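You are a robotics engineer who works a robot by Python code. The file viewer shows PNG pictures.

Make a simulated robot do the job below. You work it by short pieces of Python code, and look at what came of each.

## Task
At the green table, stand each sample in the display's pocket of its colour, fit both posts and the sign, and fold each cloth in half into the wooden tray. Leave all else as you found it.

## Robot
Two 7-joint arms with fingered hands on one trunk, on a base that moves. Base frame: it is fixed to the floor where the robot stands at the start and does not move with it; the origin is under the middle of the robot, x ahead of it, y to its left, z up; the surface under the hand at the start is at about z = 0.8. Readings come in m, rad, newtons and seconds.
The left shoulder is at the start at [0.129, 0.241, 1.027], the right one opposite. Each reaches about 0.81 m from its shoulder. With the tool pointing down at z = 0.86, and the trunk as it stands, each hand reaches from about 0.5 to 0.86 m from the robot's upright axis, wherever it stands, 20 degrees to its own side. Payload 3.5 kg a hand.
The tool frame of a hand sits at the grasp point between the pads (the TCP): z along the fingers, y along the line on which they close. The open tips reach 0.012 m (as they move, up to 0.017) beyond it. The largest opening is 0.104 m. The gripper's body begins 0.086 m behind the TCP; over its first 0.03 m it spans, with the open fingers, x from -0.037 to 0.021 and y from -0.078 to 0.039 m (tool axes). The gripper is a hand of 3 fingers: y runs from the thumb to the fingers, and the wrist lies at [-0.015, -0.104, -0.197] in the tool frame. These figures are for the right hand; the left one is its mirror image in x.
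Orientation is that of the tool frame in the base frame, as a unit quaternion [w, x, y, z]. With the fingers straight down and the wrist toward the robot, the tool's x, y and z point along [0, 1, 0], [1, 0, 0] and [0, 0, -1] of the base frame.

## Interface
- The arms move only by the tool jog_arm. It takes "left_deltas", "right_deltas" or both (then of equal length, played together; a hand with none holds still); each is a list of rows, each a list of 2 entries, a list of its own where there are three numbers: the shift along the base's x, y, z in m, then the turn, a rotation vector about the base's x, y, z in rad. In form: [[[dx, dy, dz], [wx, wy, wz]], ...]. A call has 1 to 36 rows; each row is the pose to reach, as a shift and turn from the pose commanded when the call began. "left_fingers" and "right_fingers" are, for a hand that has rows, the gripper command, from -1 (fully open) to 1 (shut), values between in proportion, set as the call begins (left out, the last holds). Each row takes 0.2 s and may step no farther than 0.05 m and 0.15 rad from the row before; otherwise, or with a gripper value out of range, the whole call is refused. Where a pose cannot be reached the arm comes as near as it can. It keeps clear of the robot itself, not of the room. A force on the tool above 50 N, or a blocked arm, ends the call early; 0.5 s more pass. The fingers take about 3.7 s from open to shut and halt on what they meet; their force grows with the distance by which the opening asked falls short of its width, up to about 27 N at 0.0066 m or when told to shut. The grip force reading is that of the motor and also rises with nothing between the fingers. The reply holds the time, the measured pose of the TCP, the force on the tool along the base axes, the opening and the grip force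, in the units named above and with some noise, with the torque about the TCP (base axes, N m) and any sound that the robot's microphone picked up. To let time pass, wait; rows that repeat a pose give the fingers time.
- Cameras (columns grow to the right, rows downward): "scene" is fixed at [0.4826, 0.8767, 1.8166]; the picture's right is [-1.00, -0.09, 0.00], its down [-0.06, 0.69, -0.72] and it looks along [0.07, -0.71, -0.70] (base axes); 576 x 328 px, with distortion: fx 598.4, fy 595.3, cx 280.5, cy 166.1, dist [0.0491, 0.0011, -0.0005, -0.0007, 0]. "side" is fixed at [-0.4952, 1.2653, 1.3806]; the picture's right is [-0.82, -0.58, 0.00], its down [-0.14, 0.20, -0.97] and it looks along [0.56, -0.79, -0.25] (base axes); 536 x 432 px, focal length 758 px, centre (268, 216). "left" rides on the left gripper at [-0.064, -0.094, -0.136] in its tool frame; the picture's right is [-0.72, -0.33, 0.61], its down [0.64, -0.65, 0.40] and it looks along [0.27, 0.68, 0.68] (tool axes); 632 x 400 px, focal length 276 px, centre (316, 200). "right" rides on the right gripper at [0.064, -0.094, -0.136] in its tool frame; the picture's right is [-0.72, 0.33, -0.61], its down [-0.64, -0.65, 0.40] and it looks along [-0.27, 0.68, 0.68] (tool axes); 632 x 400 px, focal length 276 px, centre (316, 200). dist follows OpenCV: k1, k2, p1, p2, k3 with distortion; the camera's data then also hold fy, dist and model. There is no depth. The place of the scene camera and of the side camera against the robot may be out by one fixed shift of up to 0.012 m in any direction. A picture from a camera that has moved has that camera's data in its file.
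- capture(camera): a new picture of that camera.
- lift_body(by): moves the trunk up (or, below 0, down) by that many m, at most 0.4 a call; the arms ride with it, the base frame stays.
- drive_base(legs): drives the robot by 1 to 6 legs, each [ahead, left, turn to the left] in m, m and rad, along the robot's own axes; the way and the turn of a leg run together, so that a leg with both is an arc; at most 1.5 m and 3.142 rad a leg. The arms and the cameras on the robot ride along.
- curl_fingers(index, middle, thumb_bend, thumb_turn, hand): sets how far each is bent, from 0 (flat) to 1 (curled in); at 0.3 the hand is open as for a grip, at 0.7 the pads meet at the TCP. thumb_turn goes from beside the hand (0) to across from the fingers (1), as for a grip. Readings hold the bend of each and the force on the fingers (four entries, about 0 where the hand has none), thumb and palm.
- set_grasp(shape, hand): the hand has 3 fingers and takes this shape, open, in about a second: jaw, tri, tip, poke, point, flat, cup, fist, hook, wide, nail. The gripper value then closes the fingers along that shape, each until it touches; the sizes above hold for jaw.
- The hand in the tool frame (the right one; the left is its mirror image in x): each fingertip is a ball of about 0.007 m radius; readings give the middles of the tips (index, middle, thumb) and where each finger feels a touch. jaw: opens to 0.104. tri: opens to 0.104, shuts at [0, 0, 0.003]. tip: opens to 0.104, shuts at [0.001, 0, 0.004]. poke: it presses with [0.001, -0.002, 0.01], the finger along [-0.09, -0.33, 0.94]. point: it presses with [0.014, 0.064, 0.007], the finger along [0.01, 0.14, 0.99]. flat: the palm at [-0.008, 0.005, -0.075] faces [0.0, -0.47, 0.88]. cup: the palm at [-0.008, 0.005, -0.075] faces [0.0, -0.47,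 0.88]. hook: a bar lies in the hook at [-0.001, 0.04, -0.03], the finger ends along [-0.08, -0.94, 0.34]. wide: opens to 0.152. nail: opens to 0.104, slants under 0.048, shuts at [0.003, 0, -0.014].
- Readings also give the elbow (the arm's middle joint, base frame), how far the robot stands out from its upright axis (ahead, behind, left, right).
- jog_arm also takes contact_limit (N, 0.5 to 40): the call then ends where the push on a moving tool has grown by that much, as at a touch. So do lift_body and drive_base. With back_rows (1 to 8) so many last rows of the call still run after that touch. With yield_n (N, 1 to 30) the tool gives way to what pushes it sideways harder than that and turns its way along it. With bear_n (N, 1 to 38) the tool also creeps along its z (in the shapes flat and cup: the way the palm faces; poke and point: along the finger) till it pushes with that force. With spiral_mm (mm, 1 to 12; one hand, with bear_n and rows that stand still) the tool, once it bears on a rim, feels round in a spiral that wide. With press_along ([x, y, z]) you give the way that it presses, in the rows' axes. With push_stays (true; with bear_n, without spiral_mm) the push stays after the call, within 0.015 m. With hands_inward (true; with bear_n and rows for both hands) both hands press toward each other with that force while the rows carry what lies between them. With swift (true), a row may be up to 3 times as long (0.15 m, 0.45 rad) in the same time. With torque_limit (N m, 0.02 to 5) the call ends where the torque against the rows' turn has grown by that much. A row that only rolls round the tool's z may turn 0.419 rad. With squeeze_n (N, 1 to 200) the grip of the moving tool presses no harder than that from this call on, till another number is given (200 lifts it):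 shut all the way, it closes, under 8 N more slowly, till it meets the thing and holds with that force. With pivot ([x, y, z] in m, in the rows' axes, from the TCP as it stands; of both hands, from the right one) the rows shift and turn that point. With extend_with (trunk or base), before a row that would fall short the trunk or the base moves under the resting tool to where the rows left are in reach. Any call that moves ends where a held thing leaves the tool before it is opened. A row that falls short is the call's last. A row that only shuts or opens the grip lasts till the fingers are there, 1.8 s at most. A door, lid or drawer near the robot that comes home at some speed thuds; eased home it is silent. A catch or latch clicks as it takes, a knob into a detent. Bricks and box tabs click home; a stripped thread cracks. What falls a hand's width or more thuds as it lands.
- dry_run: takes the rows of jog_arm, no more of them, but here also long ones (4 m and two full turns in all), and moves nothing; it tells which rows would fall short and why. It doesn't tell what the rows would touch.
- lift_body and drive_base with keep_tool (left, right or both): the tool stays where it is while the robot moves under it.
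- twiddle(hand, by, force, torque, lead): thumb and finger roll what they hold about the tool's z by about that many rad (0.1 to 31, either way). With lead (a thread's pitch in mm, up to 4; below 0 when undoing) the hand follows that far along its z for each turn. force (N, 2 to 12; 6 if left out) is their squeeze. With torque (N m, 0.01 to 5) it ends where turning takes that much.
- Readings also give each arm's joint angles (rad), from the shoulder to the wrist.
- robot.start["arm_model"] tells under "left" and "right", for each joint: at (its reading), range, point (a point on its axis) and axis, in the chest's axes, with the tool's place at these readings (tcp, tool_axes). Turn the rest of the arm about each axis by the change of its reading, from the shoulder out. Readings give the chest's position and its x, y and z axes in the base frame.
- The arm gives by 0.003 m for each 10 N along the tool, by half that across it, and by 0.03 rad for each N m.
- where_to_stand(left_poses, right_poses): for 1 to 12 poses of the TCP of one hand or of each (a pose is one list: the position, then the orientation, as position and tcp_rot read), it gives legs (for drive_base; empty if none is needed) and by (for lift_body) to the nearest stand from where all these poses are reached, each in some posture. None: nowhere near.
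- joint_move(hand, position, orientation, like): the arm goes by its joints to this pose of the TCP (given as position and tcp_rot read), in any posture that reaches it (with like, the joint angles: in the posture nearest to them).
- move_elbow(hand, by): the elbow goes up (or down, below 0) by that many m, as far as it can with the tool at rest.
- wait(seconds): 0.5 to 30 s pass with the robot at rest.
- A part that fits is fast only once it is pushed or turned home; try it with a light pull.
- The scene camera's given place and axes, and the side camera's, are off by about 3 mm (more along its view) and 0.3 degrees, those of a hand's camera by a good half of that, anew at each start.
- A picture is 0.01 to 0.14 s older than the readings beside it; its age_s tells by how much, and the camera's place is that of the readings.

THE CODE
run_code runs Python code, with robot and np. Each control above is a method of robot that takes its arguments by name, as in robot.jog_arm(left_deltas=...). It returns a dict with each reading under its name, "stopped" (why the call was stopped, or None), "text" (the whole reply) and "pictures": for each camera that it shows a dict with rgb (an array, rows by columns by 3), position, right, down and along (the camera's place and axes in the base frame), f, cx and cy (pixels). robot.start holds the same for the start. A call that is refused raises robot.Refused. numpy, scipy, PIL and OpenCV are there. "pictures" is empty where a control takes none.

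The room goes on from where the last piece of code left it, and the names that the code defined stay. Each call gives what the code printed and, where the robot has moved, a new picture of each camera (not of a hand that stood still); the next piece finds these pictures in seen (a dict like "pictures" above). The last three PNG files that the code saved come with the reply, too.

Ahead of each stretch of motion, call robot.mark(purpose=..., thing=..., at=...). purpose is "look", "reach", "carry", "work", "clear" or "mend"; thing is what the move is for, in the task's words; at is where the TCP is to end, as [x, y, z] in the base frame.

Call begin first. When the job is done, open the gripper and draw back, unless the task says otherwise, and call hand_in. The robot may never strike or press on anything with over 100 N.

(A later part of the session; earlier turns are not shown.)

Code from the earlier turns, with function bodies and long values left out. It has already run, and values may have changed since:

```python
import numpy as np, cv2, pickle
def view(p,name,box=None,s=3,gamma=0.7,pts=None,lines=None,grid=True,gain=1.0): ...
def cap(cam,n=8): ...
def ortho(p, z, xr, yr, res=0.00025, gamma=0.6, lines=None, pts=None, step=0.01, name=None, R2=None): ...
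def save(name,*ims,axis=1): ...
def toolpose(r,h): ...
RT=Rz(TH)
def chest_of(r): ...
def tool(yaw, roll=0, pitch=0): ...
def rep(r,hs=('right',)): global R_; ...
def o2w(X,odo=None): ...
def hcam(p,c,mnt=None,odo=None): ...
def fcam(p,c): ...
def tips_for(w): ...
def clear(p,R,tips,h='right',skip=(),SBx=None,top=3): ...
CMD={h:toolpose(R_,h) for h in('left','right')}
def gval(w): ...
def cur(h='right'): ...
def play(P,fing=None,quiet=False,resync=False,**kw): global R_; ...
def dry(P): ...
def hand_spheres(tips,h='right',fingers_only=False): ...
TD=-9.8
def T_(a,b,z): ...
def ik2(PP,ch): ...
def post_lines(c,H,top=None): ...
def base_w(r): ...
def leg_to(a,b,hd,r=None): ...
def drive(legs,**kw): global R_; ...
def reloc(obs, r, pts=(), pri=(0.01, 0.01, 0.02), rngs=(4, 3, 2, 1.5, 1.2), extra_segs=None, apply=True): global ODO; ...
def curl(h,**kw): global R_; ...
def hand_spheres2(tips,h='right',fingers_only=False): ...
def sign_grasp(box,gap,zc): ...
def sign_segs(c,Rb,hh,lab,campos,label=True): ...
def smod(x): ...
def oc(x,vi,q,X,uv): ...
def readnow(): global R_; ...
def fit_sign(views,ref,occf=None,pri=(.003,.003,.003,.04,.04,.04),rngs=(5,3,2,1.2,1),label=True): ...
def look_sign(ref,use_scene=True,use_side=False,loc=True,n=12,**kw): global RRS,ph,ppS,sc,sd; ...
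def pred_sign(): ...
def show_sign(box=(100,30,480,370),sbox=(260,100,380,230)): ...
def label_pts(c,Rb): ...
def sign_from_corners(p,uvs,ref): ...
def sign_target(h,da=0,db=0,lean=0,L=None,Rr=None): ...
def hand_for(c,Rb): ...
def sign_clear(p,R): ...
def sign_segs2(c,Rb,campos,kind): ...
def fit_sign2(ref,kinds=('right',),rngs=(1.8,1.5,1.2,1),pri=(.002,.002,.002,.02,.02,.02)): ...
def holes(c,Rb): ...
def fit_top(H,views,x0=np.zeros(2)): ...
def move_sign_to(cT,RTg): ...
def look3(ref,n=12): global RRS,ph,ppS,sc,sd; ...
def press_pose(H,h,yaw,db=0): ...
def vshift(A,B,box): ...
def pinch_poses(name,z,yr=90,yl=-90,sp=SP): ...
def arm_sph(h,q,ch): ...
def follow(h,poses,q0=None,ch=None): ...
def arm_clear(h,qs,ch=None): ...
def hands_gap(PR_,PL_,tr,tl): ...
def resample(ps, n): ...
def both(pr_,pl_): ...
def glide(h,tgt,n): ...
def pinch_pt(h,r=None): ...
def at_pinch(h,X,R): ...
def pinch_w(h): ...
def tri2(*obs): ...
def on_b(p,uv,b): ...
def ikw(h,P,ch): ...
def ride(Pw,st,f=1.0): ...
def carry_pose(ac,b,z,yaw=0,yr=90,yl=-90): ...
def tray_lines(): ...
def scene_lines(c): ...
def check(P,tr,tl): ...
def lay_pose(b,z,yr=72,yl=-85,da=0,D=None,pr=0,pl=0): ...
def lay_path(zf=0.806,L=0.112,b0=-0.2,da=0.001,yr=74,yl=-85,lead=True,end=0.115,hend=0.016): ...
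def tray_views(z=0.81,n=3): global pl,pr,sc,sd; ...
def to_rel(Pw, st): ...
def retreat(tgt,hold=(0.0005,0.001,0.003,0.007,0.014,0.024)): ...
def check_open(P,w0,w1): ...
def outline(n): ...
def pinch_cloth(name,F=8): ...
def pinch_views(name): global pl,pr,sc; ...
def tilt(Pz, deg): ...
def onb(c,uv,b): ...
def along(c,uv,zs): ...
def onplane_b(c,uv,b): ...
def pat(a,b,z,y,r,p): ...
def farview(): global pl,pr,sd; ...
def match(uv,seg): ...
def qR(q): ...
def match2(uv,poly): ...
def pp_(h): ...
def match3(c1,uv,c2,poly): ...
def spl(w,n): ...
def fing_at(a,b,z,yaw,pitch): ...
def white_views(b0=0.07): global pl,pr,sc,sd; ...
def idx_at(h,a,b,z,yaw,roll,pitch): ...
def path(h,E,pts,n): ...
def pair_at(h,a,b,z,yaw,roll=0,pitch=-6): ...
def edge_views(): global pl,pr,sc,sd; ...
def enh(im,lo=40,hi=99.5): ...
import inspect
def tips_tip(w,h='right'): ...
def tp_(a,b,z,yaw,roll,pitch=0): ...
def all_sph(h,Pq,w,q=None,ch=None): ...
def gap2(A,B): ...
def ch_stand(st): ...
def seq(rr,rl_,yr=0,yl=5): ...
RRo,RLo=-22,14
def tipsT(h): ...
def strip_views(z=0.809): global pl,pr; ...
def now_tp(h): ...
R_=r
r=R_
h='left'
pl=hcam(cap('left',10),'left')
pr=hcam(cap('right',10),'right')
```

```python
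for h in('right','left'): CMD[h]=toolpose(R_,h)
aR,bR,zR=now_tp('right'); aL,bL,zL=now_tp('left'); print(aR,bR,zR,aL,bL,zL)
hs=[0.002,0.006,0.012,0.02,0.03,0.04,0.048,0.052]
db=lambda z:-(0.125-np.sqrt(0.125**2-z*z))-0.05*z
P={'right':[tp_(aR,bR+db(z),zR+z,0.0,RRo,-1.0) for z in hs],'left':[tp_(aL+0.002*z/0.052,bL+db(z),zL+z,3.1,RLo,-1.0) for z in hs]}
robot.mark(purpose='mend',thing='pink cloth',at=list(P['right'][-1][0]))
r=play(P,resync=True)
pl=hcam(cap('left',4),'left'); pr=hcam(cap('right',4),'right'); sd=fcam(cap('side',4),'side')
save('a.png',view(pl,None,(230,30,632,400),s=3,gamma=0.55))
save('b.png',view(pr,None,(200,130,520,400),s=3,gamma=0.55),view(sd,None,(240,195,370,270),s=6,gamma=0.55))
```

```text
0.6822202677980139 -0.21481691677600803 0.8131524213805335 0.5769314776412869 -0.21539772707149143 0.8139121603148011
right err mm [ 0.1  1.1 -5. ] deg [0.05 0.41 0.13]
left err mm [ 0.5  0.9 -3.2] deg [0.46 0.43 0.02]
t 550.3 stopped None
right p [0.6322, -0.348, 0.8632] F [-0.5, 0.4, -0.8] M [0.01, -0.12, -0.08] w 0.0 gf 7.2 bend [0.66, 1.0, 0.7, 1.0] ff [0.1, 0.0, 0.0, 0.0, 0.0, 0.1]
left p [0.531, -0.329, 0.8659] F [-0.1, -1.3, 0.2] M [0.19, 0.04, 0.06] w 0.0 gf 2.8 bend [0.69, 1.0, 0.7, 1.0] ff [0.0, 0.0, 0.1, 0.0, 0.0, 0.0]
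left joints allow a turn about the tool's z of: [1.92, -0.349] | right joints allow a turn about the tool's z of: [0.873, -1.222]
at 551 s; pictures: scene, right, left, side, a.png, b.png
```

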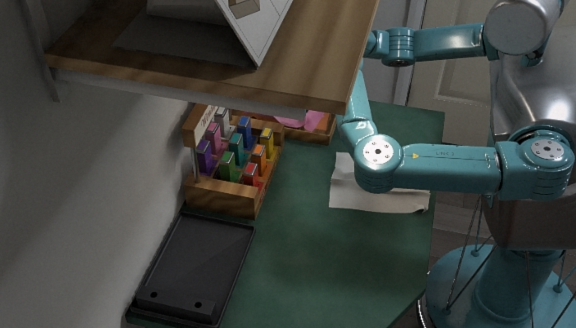

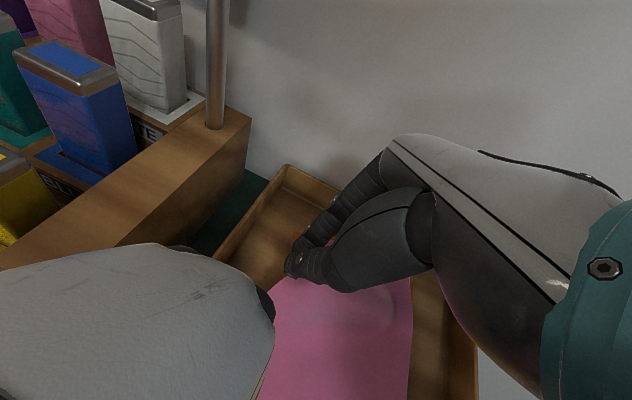

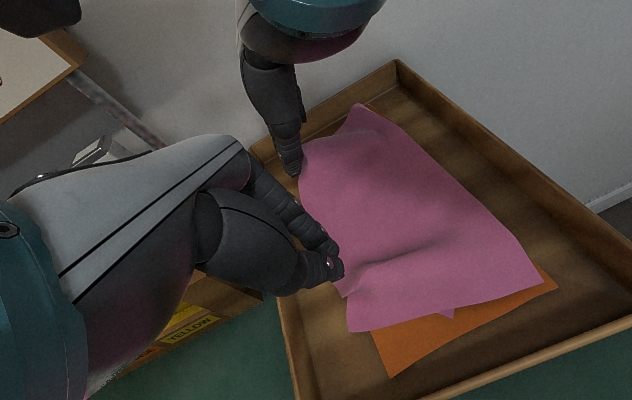

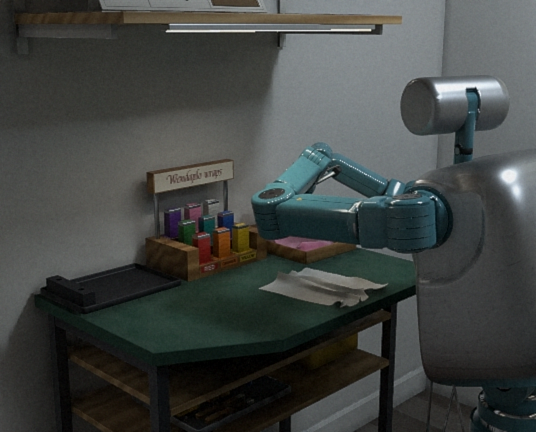

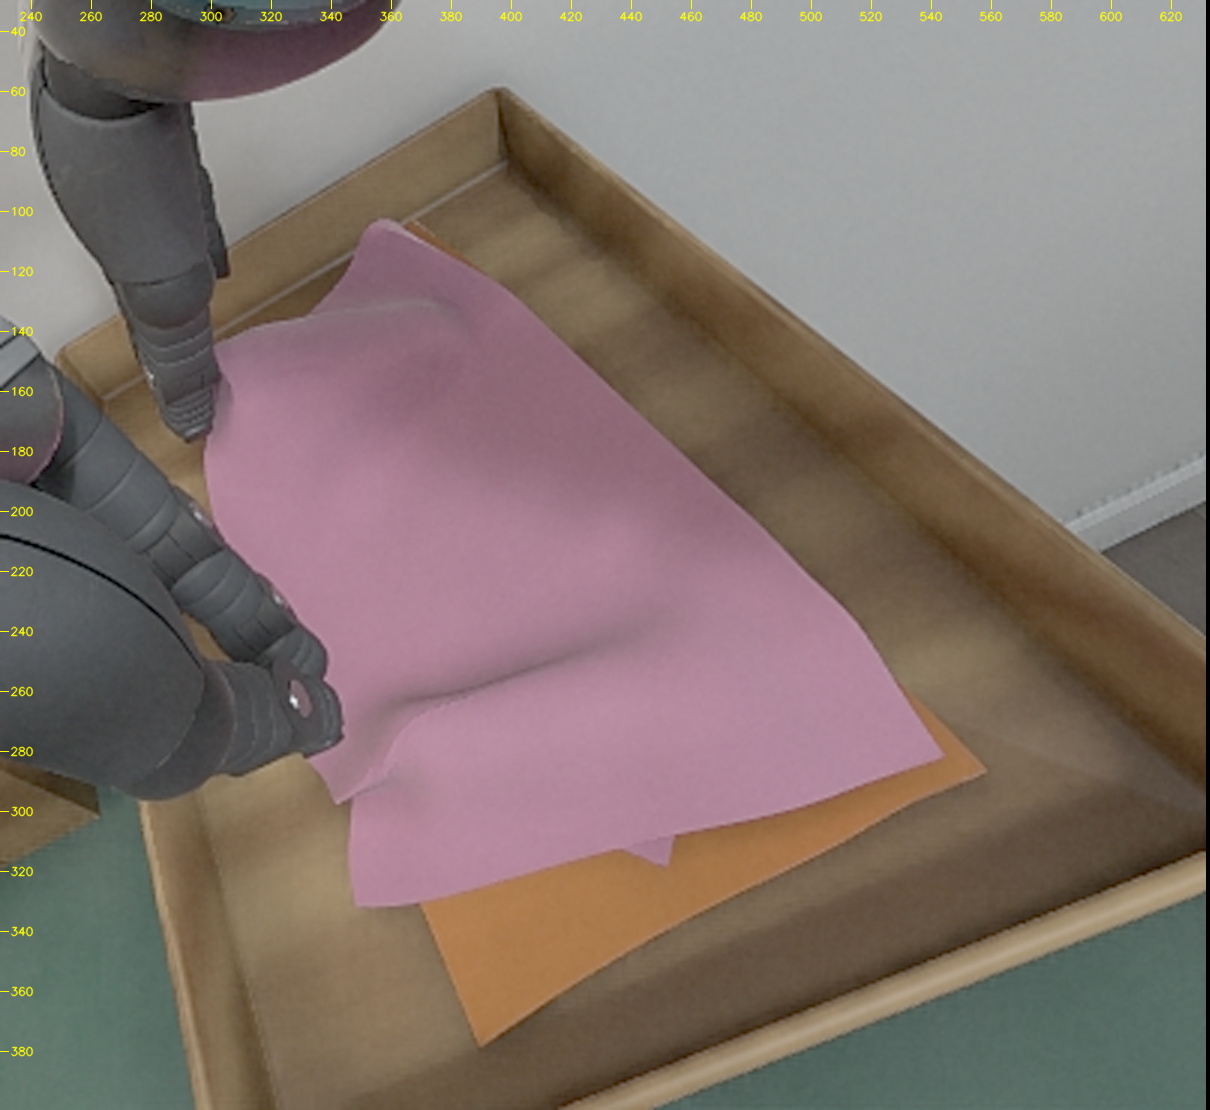

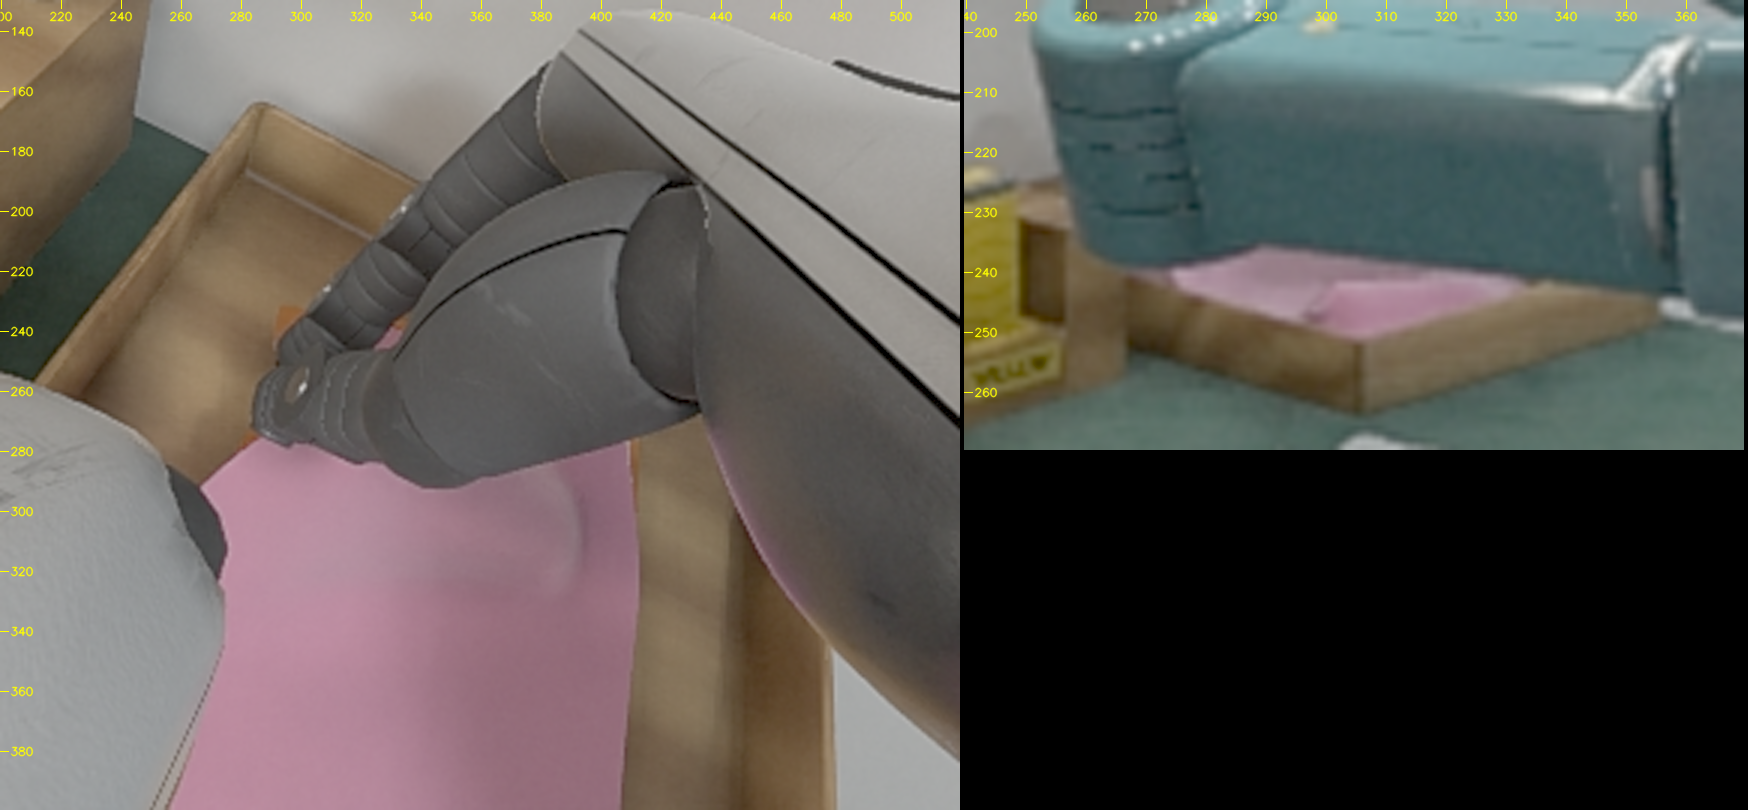

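```python
print(R_['right_fingertips'],R_['left_fingertips'],R_.get('right_touch'),R_.get('left_touch'))
print(tipsT('right').round(4),tipsT('left').round(4))
sc=fcam(cap('scene',6),'scene')
ims=[]
for z in(0.812,0.83,0.85):
    ims.append(np.concatenate([np.array(ortho(c,z,(0.58,0.76),(-0.28,-0.19),res=0.0003,R2=RT,step=0.02)) for c in(pr,pl)],1))
save('a.png',*ims)
save('b.png',view(pl,None,(265,110,355,210),s=9,gamma=0.5),view(sc,None,(240,100,340,150),s=9,gamma=0.6))
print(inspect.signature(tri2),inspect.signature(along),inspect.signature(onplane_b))
```

```text
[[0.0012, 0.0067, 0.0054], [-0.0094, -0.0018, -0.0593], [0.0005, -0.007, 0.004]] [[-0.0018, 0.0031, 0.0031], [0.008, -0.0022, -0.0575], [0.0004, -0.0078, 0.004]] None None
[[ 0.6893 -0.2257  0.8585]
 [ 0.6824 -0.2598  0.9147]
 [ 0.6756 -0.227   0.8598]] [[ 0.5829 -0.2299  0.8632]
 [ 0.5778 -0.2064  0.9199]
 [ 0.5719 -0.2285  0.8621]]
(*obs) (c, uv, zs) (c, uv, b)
at 551 s; pictures: a.png, b.png
```

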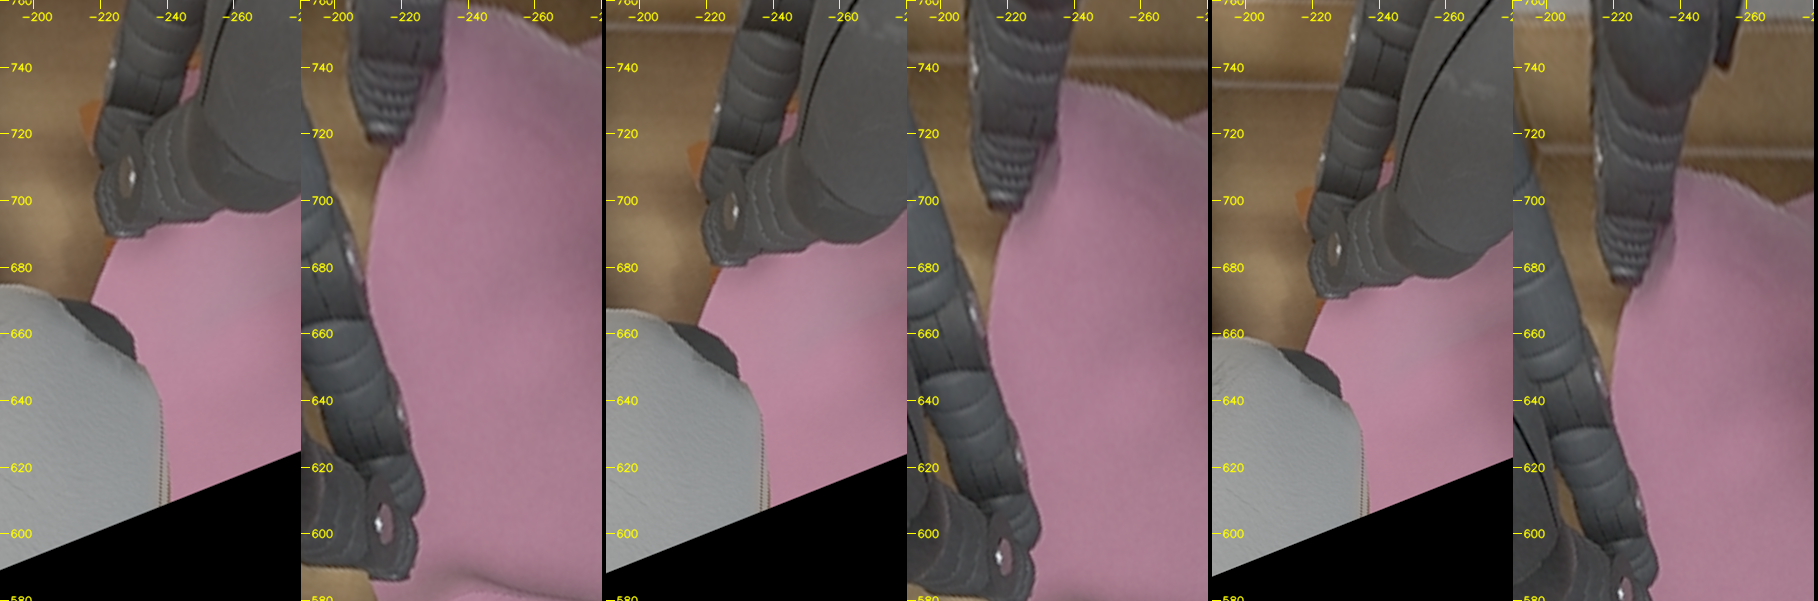

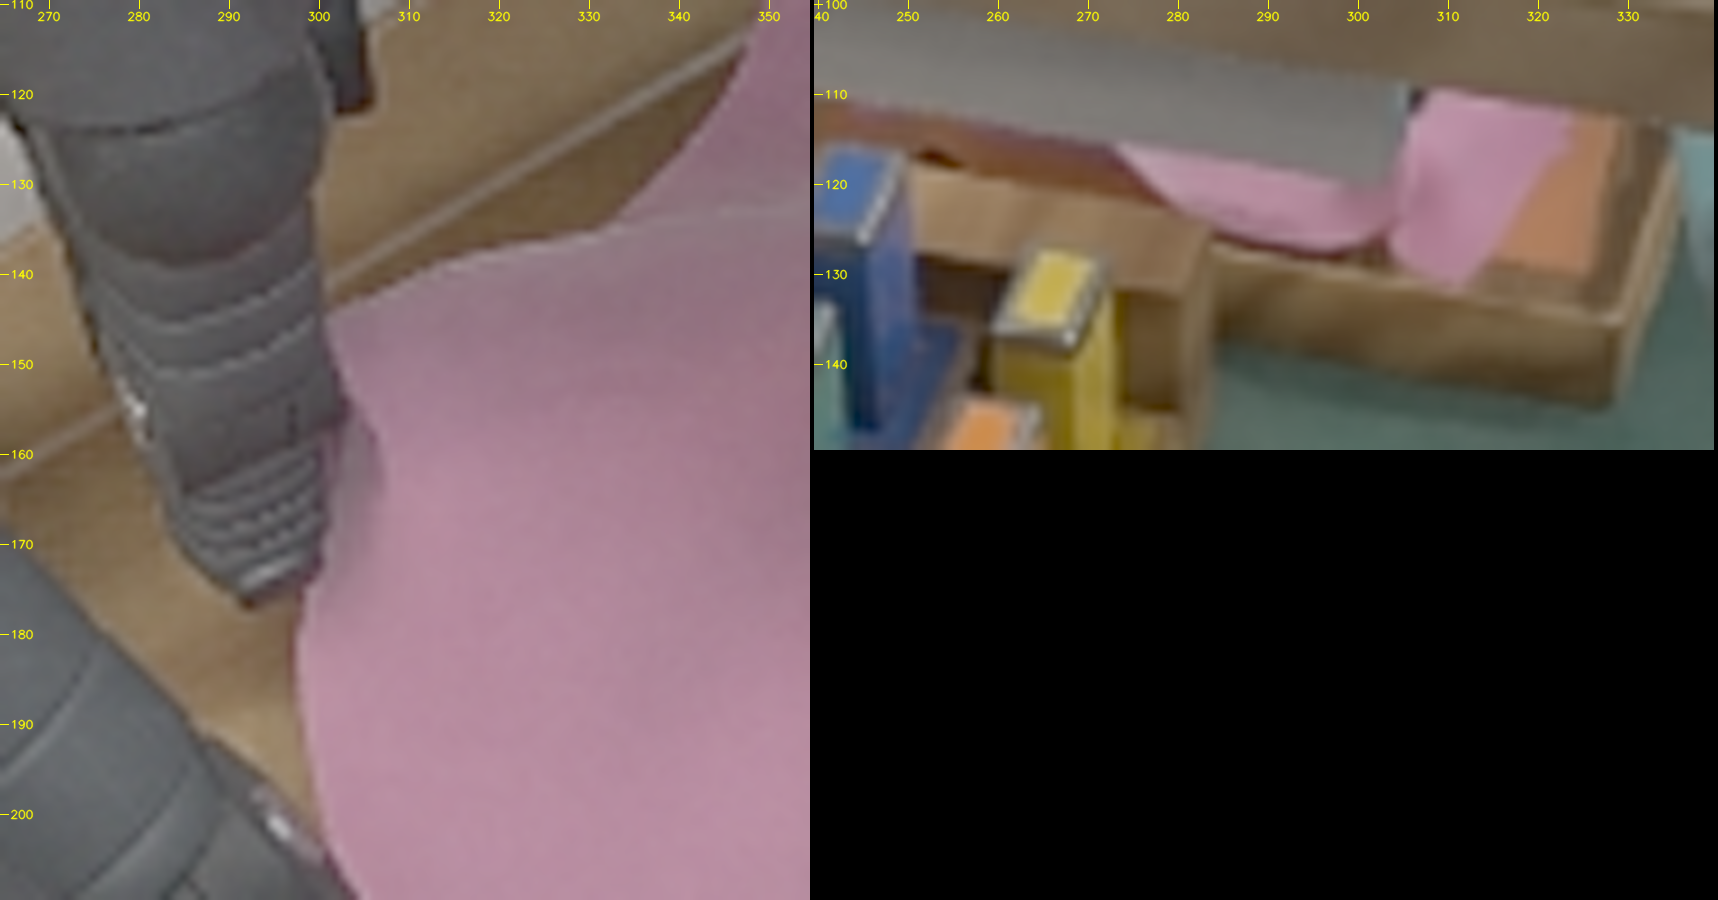

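```python
pl=hcam(cap('left',10),'left'); pr=hcam(cap('right',10),'right'); sc=fcam(cap('scene',12),'scene'); sd=fcam(cap('side',12),'side')
save('a.png',view(pr,None,(270,210,330,290),s=11,gamma=0.5),view(sc,None,(230,100,290,135),s=16,gamma=0.45))
save('b.png',view(pl,None,(315,240,425,345),s=8,gamma=0.55),view(sd,None,(270,228,335,262),s=14,gamma=0.55))
for nm,uv in dict(tip=(341.5,297.5),corner=(349,331.5),valley=(347,296),crest1=(364,279),crest2=(368,268),botc=(452,318)).items():
    print(nm); print(along(pl,uv,(0.808,0.815,0.822,0.83)))
```

```text
tip
   [ 0.5732 -0.2129  0.808 ]
   [ 0.5704 -0.2146  0.815 ]
   [ 0.5676 -0.2162  0.822 ]
   [ 0.5645 -0.2181  0.83  ]
None
corner
   [ 0.5485 -0.2092  0.808 ]
   [ 0.5466 -0.2109  0.815 ]
   [ 0.5447 -0.2127  0.822 ]
   [ 0.5424 -0.2147  0.83  ]
None
valley
   [ 0.5723 -0.2174  0.808 ]
   [ 0.5695 -0.2189  0.815 ]
   [ 0.5668 -0.2204  0.822 ]
   [ 0.5637 -0.2221  0.83  ]
None
crest1
   [ 0.5782 -0.235   0.808 ]
   [ 0.5753 -0.2359  0.815 ]
   [ 0.5723 -0.2368  0.822 ]
   [ 0.569  -0.2378  0.83  ]
None
crest2
   [ 0.5847 -0.2416  0.808 ]
   [ 0.5816 -0.2423  0.815 ]
   [ 0.5784 -0.2429  0.822 ]
   [ 0.5748 -0.2437  0.83  ]
None
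botc
   [ 0.5289 -0.2762  0.808 ]
   [ 0.5276 -0.2757  0.815 ]
   [ 0.5263 -0.2752  0.822 ]
   [ 0.5249 -0.2746  0.83  ]
None
at 551 s; pictures: a.png, b.png
```

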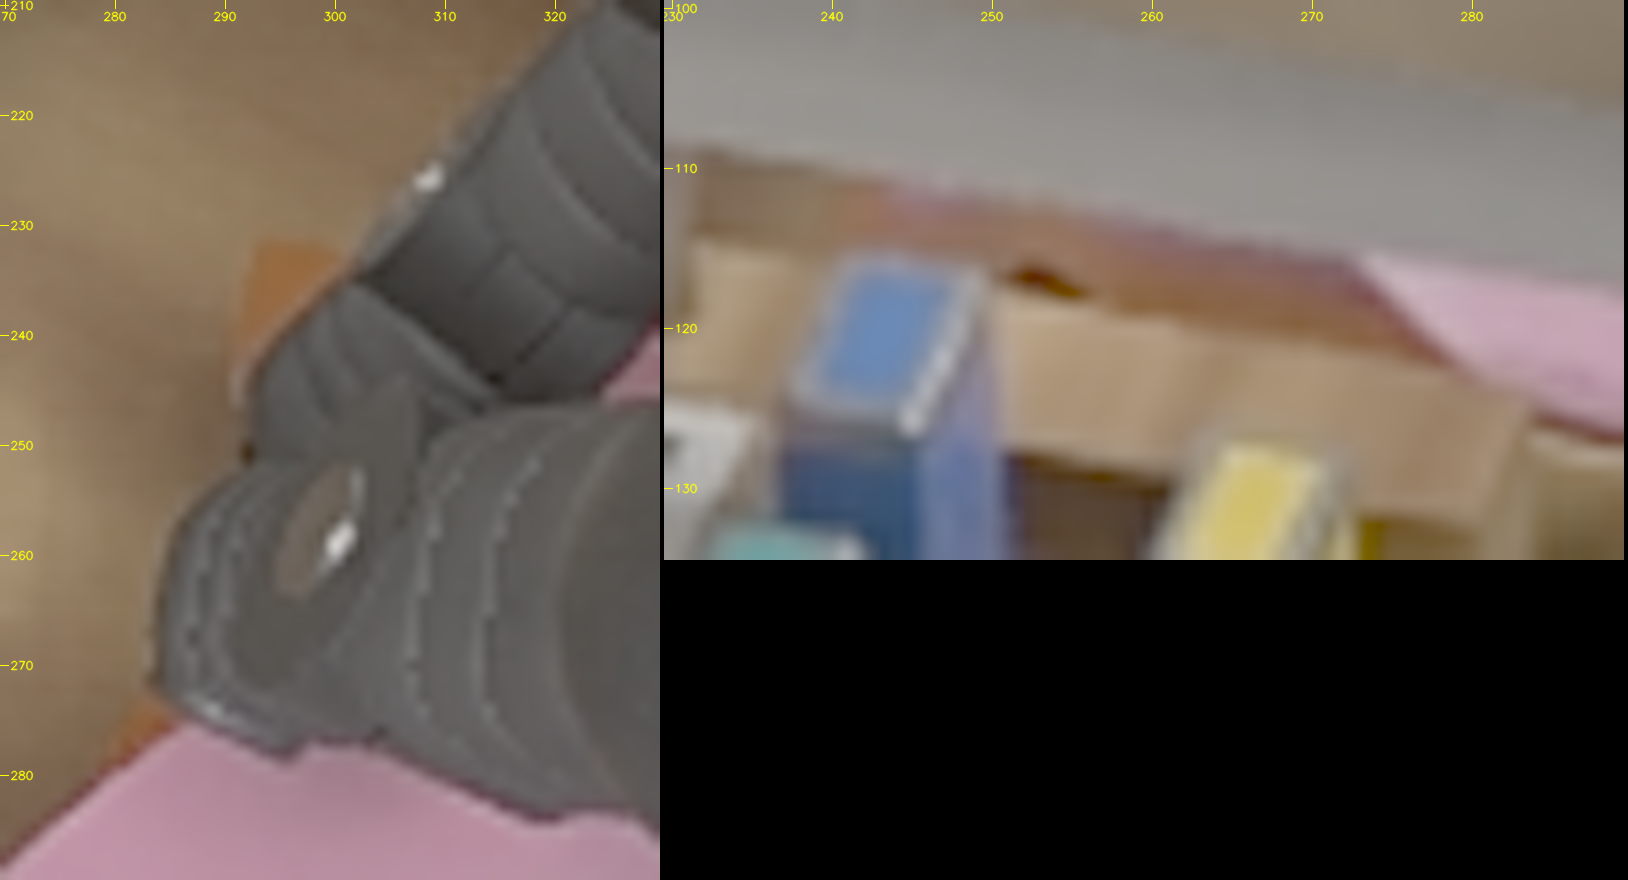

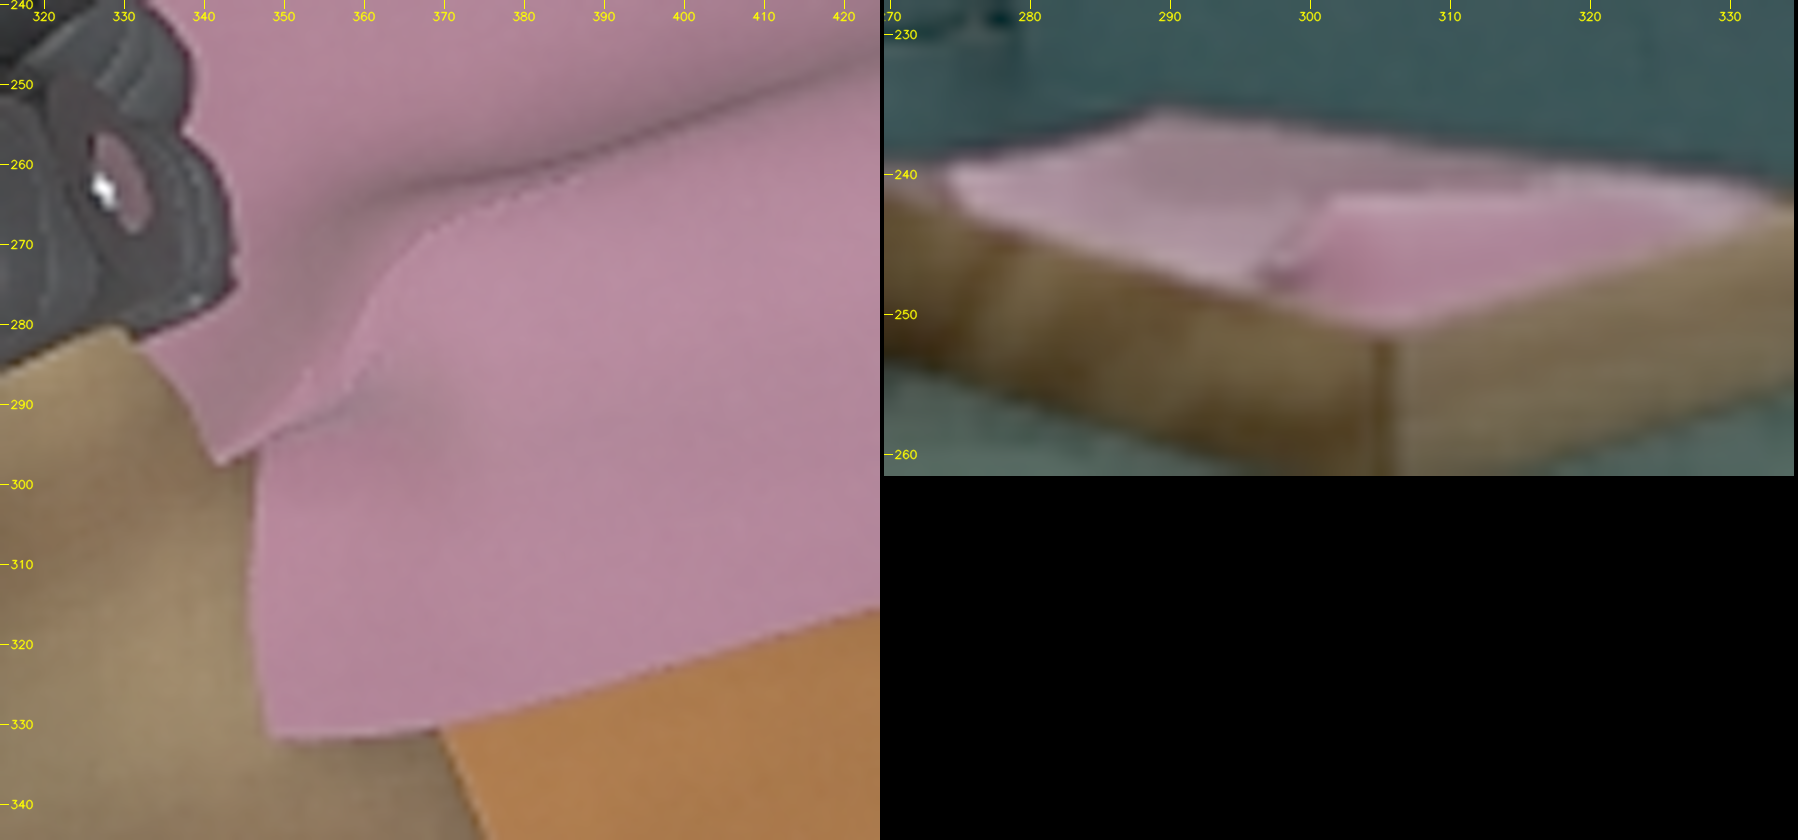

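```python
def sphJ(h,Pq,w):
    s,_=hand_spheres(tips_for(w)*([1,1,1] if h=='right' else [-1,1,1]),h); return np.c_[Pq[0]+s[:,:3]@Pq[1].T,s[:,3]]
ch=chest_of(R_); SRn=all_sph('right',cur('right'),0.0,np.array(R_['right_joint angles']),ch)
for a,b,z in[(0.579,-0.229,0.862),(0.555,-0.225,0.865),(0.545,-0.222,0.865)]:
    B=tp_(a,b,z,3,RLo,0); print(a,round(gap2(SRn,sphJ('left',B,0.104))*1000),clear(*B,tips_for(0.104)*[-1,1,1],'left',skip=('table',),top=2))
for ro in(14,8,0):
  for w in(0.04,0.003):
    B=tp_(0.574,-0.229,0.817,-8,ro,0); print(ro,w,round(gap2(SRn,sphJ('left',B,w))*1000),clear(*B,tips_for(w)*[-1,1,1],'left',skip=('table',),top=2))
# ridge in 3D
print(tri2((pl,(341.5,297.5)),(sd,(296.0,247.0))))
print(tri2((pl,(368,268)),(sd,(301.0,241.5))))
print(tri2((pl,(349,331.5)),(sc,(311,131.5))))
```

```text
0.579 6 [(27.4, 'trayF', 'thumb2'), (45.8, 'trayL', 'middle2')]
0.555 27 [(22.3, 'trayF', 'thumb2'), (43.6, 'trayL', 'middle2')]
0.545 37 [(23.2, 'trayF', 'thumb2'), (41.1, 'trayL', 'middle2')]
14 0.04 27 [(32.4, 'trayF', 'thumb1'), (39.1, 'trayL', 'middle0')]
14 0.003 27 [(37.5, 'trayL', 'middle0'), (38.8, 'trayF', 'thumb1')]
8 0.04 25 [(32.2, 'trayF', 'thumb1'), (42.5, 'trayL', 'middle1')]
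8 0.003 25 [(38.6, 'trayF', 'thumb1'), (40.7, 'trayL', 'middle1')]
0 0.04 23 [(31.7, 'trayF', 'thumb1'), (45.9, 'trayL', 'middle1')]
0 0.003 24 [(38.0, 'trayF', 'thumb1'), (43.6, 'trayL', 'middle1')]
(array([ 0.5235, -0.3093,  0.8216]), [array([-0.9, -0.6]), array([0.3, 0.1])])
(array([ 0.5263, -0.3376,  0.8291]), [array([-1.2, -0.7]), array([0.4, 0.2])])
(array([ 0.5058, -0.299 ,  0.8055]), [array([-0.1, -0.1]), array([0., 0.])])
at 551 s; pictures: none, as the robot has not moved
```

```python
gJ=np.array([0.0012,-0.0004,0.003])
def jp_(h,a,b,z,yaw,roll=0,pitch=0):
    R=tool(TD+yaw,roll,pitch); g=gJ*([-1,1,1] if h=='right' else [1,1,1]); return (T_(a,b,z)-R@g,R)
EL=jp_('left',0.5745,-0.2285,0.8185,6,3,0)
robot.mark(purpose='mend',thing='pink cloth',at=list(EL[0]))
r=play({'left':glide('left',tp_(0.556,-0.226,0.864,5,8,0),4)},{'left':gval(0.03)},quiet=True)
r=robot.set_grasp(shape='jaw',hand='left'); rep(r,('left','right'))
P={'left':path('left',EL,[(0.56,-0.227,0.864),(0.568,-0.228,0.86),(0.574,-0.2285,0.846)],15)}
r=play(P,{'left':gval(0.036)}); print(tipsT('left').round(4))
pl=hcam(cap('left',4),'left'); pr=hcam(cap('right',4),'right'); sd=fcam(cap('side',4),'side'); sc=fcam(cap('scene',4),'scene')
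save('a.png',view(pl,None,(250,60,480,340),s=4,gamma=0.55),view(sc,None,(260,100,340,145),s=9,gamma=0.6))
```

```text
t 552.9 stopped None
left p [0.5089, -0.3237, 0.8665] F [-0.1, -0.8, 0.4] M [0.13, 0.03, 0.06] w 0.102 gf 0.1 bend [0.3, 0.34, 0.3, 0.98] ff [0.1, 0.0, 0.0, 0.1, 0.0, 0.1]
right p [0.6322, -0.3481, 0.8633] F [-0.7, 0.3, -0.7] M [0.02, -0.12, -0.08] w 0.0 gf 7.1 bend [0.66, 1.0, 0.7, 1.0] ff [0.1, 0.1, 0.0, 0.1, 0.0, 0.0]
left err mm [ 0.  -0.3 -0.7] deg [-0.33 -0.17  0.03]
t 556.4 stopped None
left p [0.526, -0.3304, 0.8209] F [-0.4, -0.9, 0.5] M [0.14, 0.01, 0.1] w 0.0372 gf 0.1 bend [0.56, 0.56, 0.55, 1.0] ff [0.0, 0.0, 0.1, 0.1, 0.0, 0.0]
left joints allow a turn about the tool's z of: [1.92, -0.175]
[[ 0.6009 -0.2334  0.8172]
 [ 0.5989 -0.2169  0.8166]
 [ 0.5491 -0.2332  0.8179]]
at 556 s; pictures: scene, left, side, a.png
```

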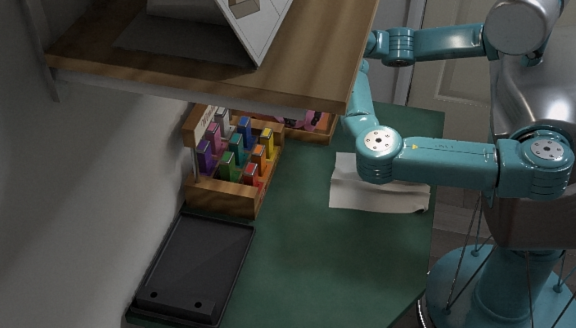

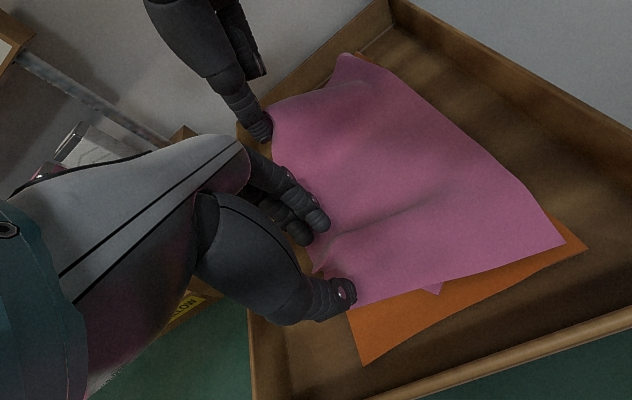

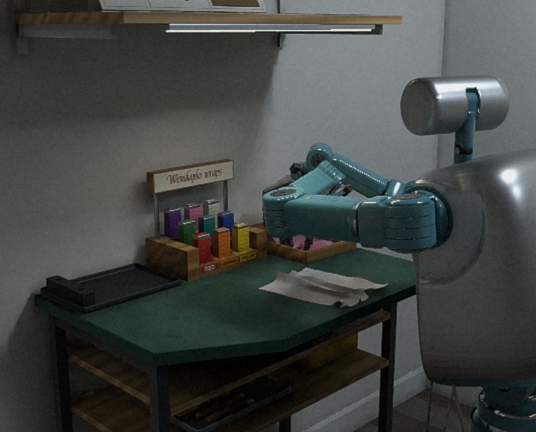

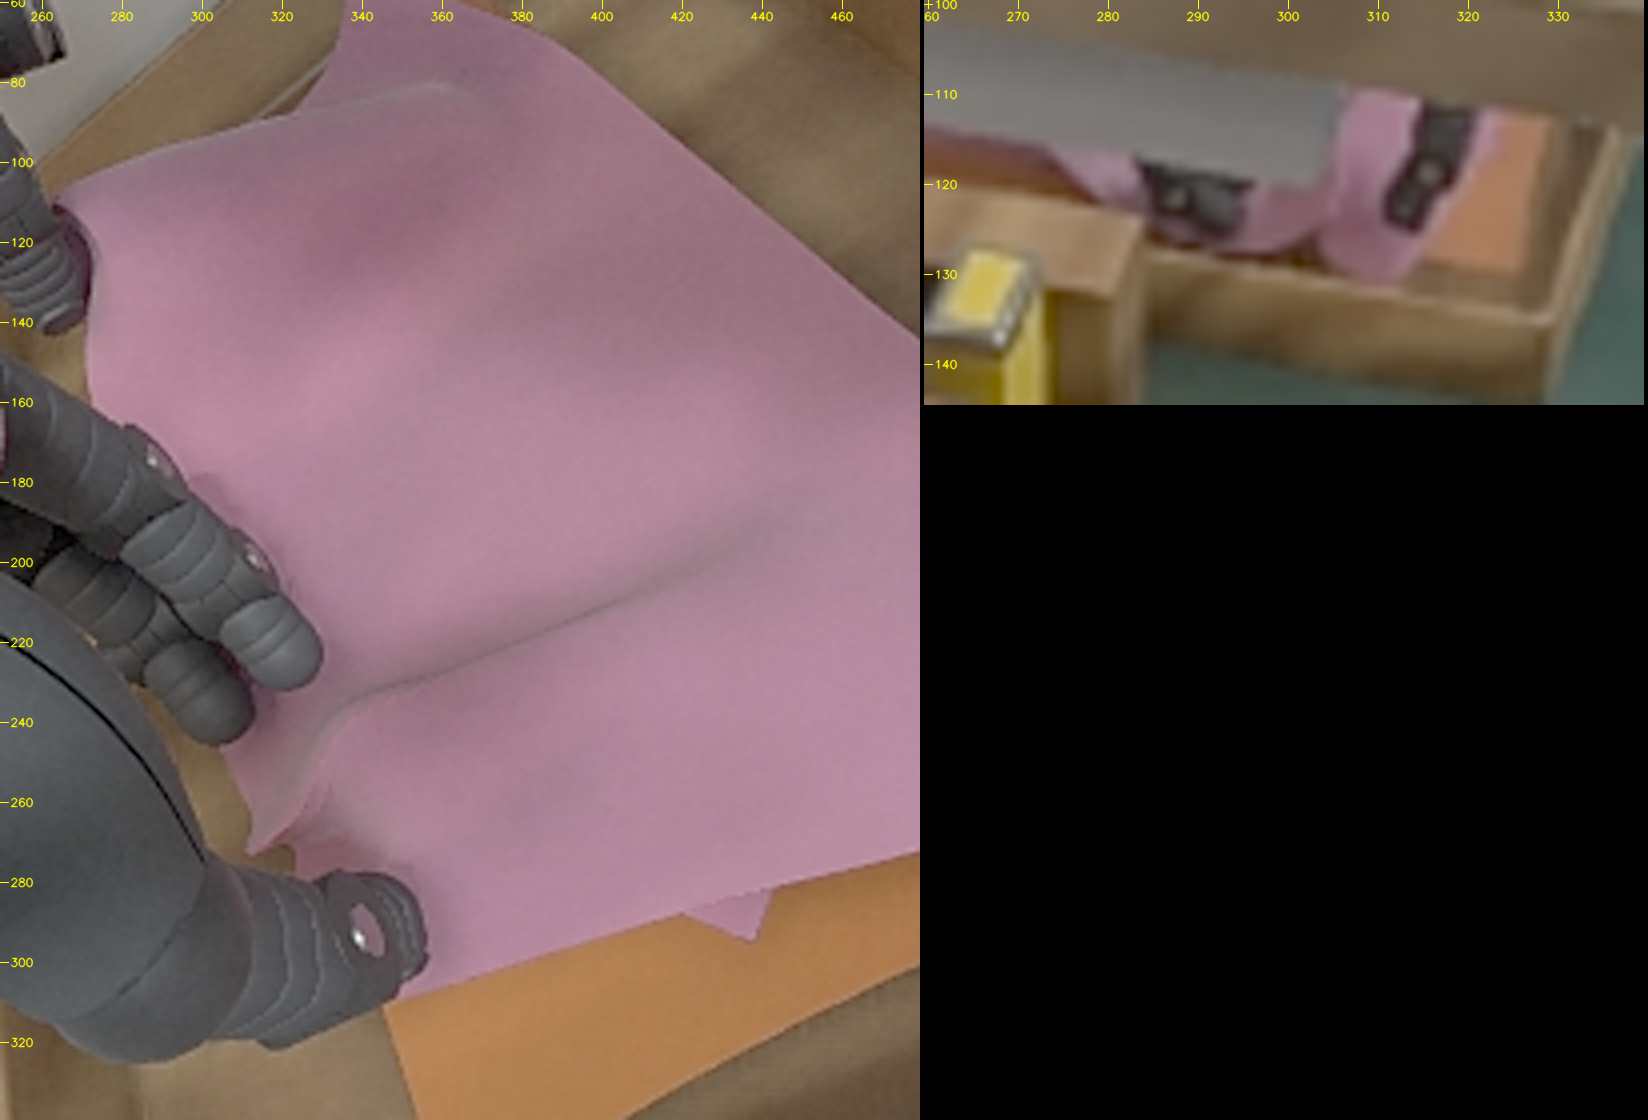

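```python
E2=jp_('left',0.5775,-0.2285,0.8175,6,3,0)
r=play({'left':glide('left',E2,6)+[E2]*4},{'left':1},squeeze_n=15); print(tipsT('left').round(4),r['left_fingertips'],r.get('left_touch'))
pl=hcam(cap('left',4),'left'); sc=fcam(cap('scene',4),'scene')
save('a.png',view(pl,None,(250,60,480,340),s=4,gamma=0.55),view(sc,None,(260,100,340,145),s=9,gamma=0.6))
```

```text
left err mm [-0.2 -0.4 -0.6] deg [-0.41 -0.25  0.12]
t 560.6 stopped None
left p [0.5288, -0.331, 0.82] F [-1.0, -0.5, 1.9] M [0.11, 0.01, 0.06] w 0.0 gf 15.0 bend [0.7, 0.72, 0.7, 1.0] ff [0.0, 0.0, 0.0, 0.0, 0.0, 0.1]
left joints allow a turn about the tool's z of: [1.92, -0.175]
[[ 0.5807 -0.2349  0.8157]
 [ 0.5768 -0.2203  0.816 ]
 [ 0.569  -0.2304  0.816 ]] [[-0.005, 0.0022, 0.0046], [0.0099, -0.0001, 0.0034], [0.0007, -0.0089, 0.0039]] None
at 561 s; pictures: scene, left, side, a.png
```

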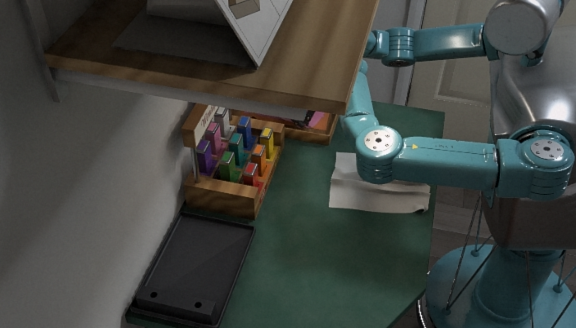

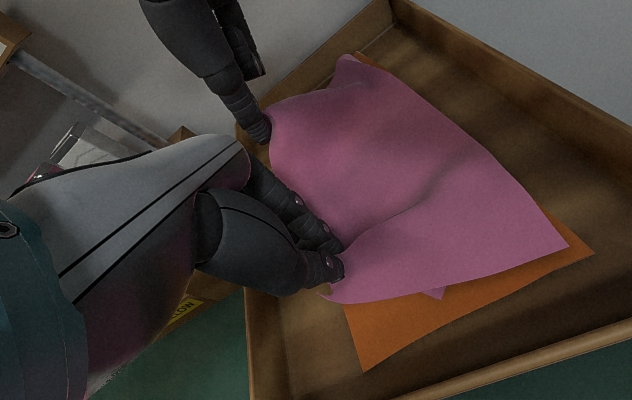

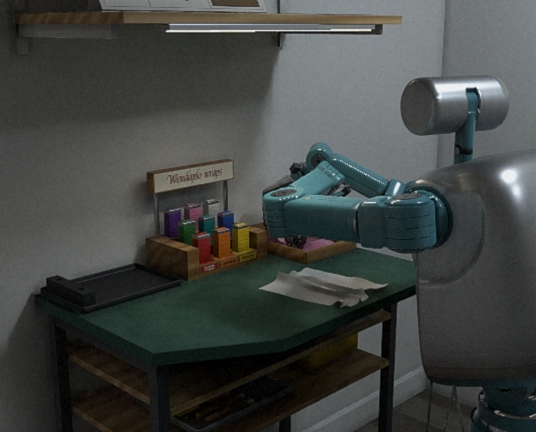

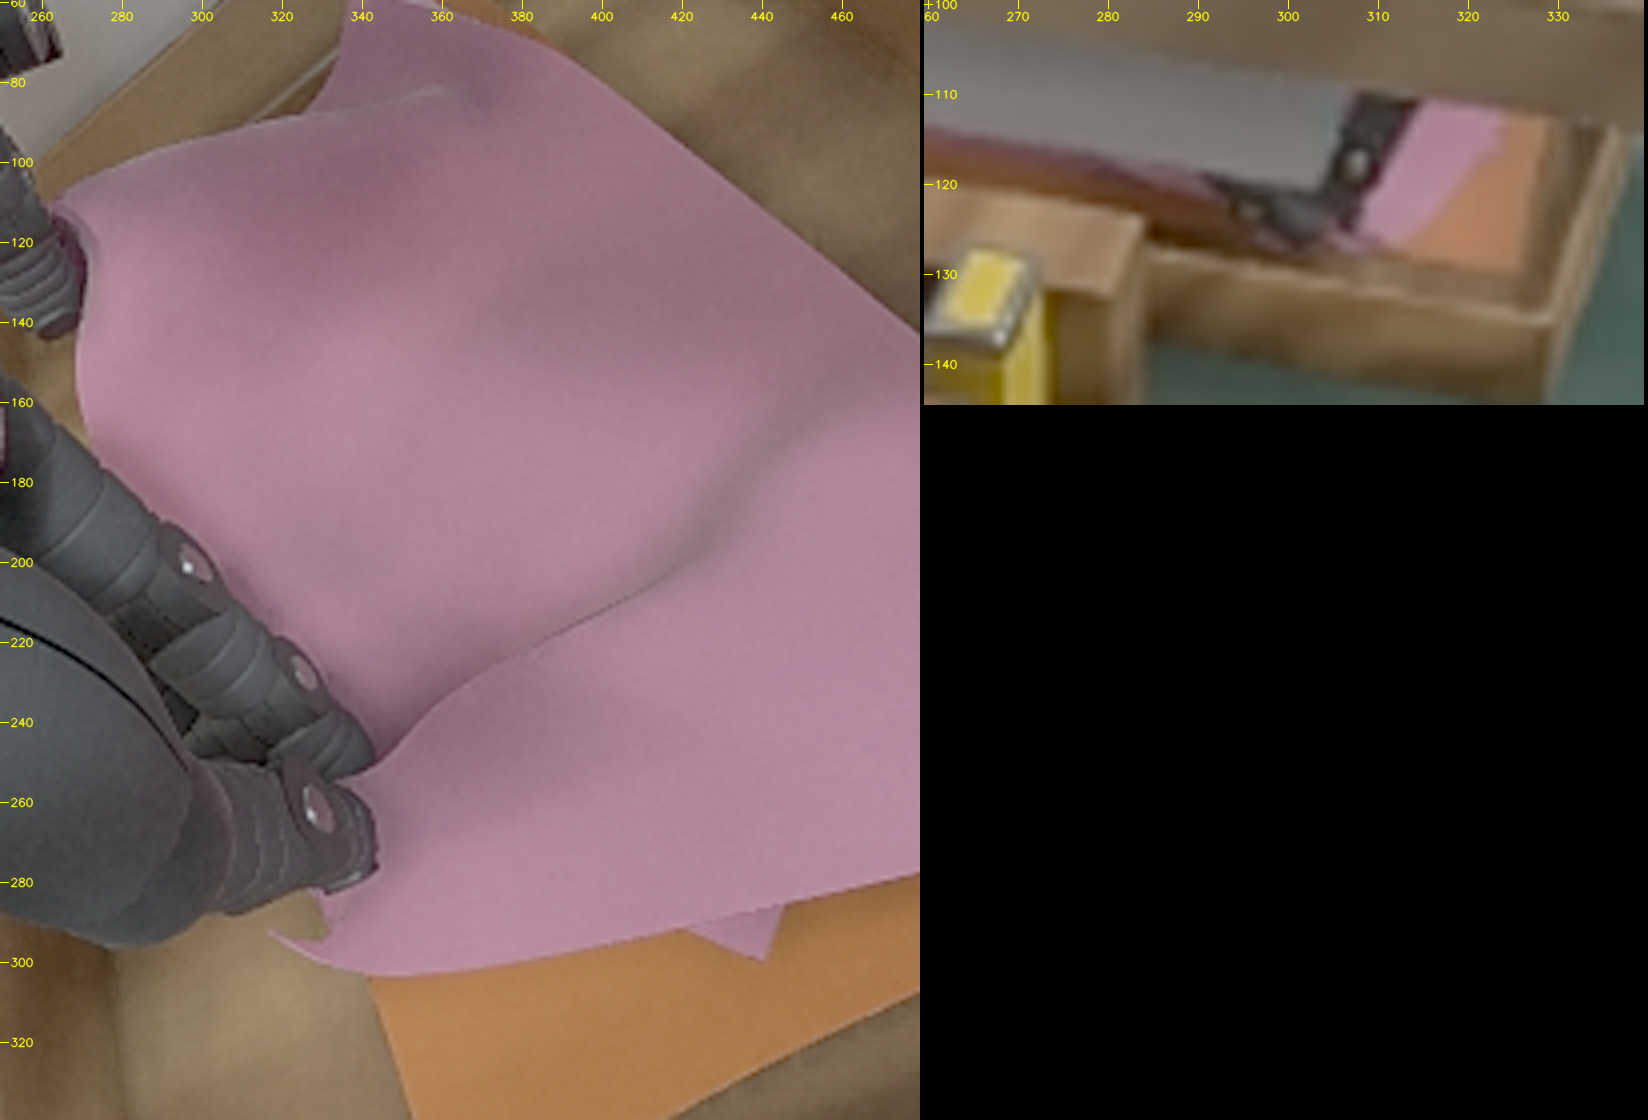

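```python
def now_jp(h):
    p,R=cur(h); g=gJ*([-1,1,1] if h=='right' else [1,1,1]); return (p+R@g)@RT
aR,bR,zR=now_tp('right'); aL,bL,zL=now_jp('left'); print(aR,bR,zR,aL,bL,zL)
wl=spl([(aL,bL,zL),(aL,bL-0.002,zL+0.012),(aL-0.001,-0.238,0.852),(aL-0.002,-0.257,0.885),(aL-0.002,-0.285,0.907),(aL-0.002,-0.305,0.914)],16)
wr=spl([(aR,bR,zR),(aR,bR,zR),(aR,bR-0.003,zR+0.005),(aR,-0.25,0.893),(aR,-0.28,0.917),(aR,-0.303,0.925)],16)
P={'left':[jp_('left',*w,6-3*(i+1)/16,3+9*(i+1)/16,0) for i,w in enumerate(wl)],'right':[tp_(*w,0,RRo,-1) for w in wr]}
qr=follow('right',P['right']); ql=follow('left',P['left']); ch=chest_of(R_)
def armS(h,q,ch): sa=arm_sph(h,q,ch); return np.c_[o2w(sa[:,:3]),sa[:,3]]
g=[round(gap2(all_sph('right',a,0.0,qa[0],ch),np.r_[sphJ('left',b,0.0),armS('left',qb[0],ch)])*1000) for a,b,qa,qb in zip(P['right'],P['left'],qr,ql)]; print(g,max(e for q,e in qr),max(e for q,e in ql))
d=dry(P); print(d)
if min(g)>8 and 'every row' in d:
    robot.mark(purpose='mend',thing='pink cloth',at=list(P['right'][-1][0]))
    r=play(P)
    pl=hcam(cap('left',4),'left'); pr=hcam(cap('right',4),'right'); sd=fcam(cap('side',4),'side'); sc=fcam(cap('scene',4),'scene')
    save('a.png',view(sd,None,(240,170,370,270),s=7,gamma=0.55),view(sc,None,(225,95,340,145),s=8,gamma=0.6))
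    save('b.png',*[ortho(c,0.808,(0.49,0.78),(-0.37,-0.17),res=0.0003,R2=RT,step=0.02) for c in(pr,pl)])
```

```text
0.6821253116578411 -0.22762476528118028 0.8601524213805334 0.5774999999999999 -0.22850000000000006 0.8174999999999998
[9, 9, 8, 7, 6, 6, 7, 8, 9, 11, 12, 13, 15, 16, 18, 19] 9.518595834582081e-05 8.589826206924125e-05
every row is in reach
at 561 s; pictures: scene, side
```

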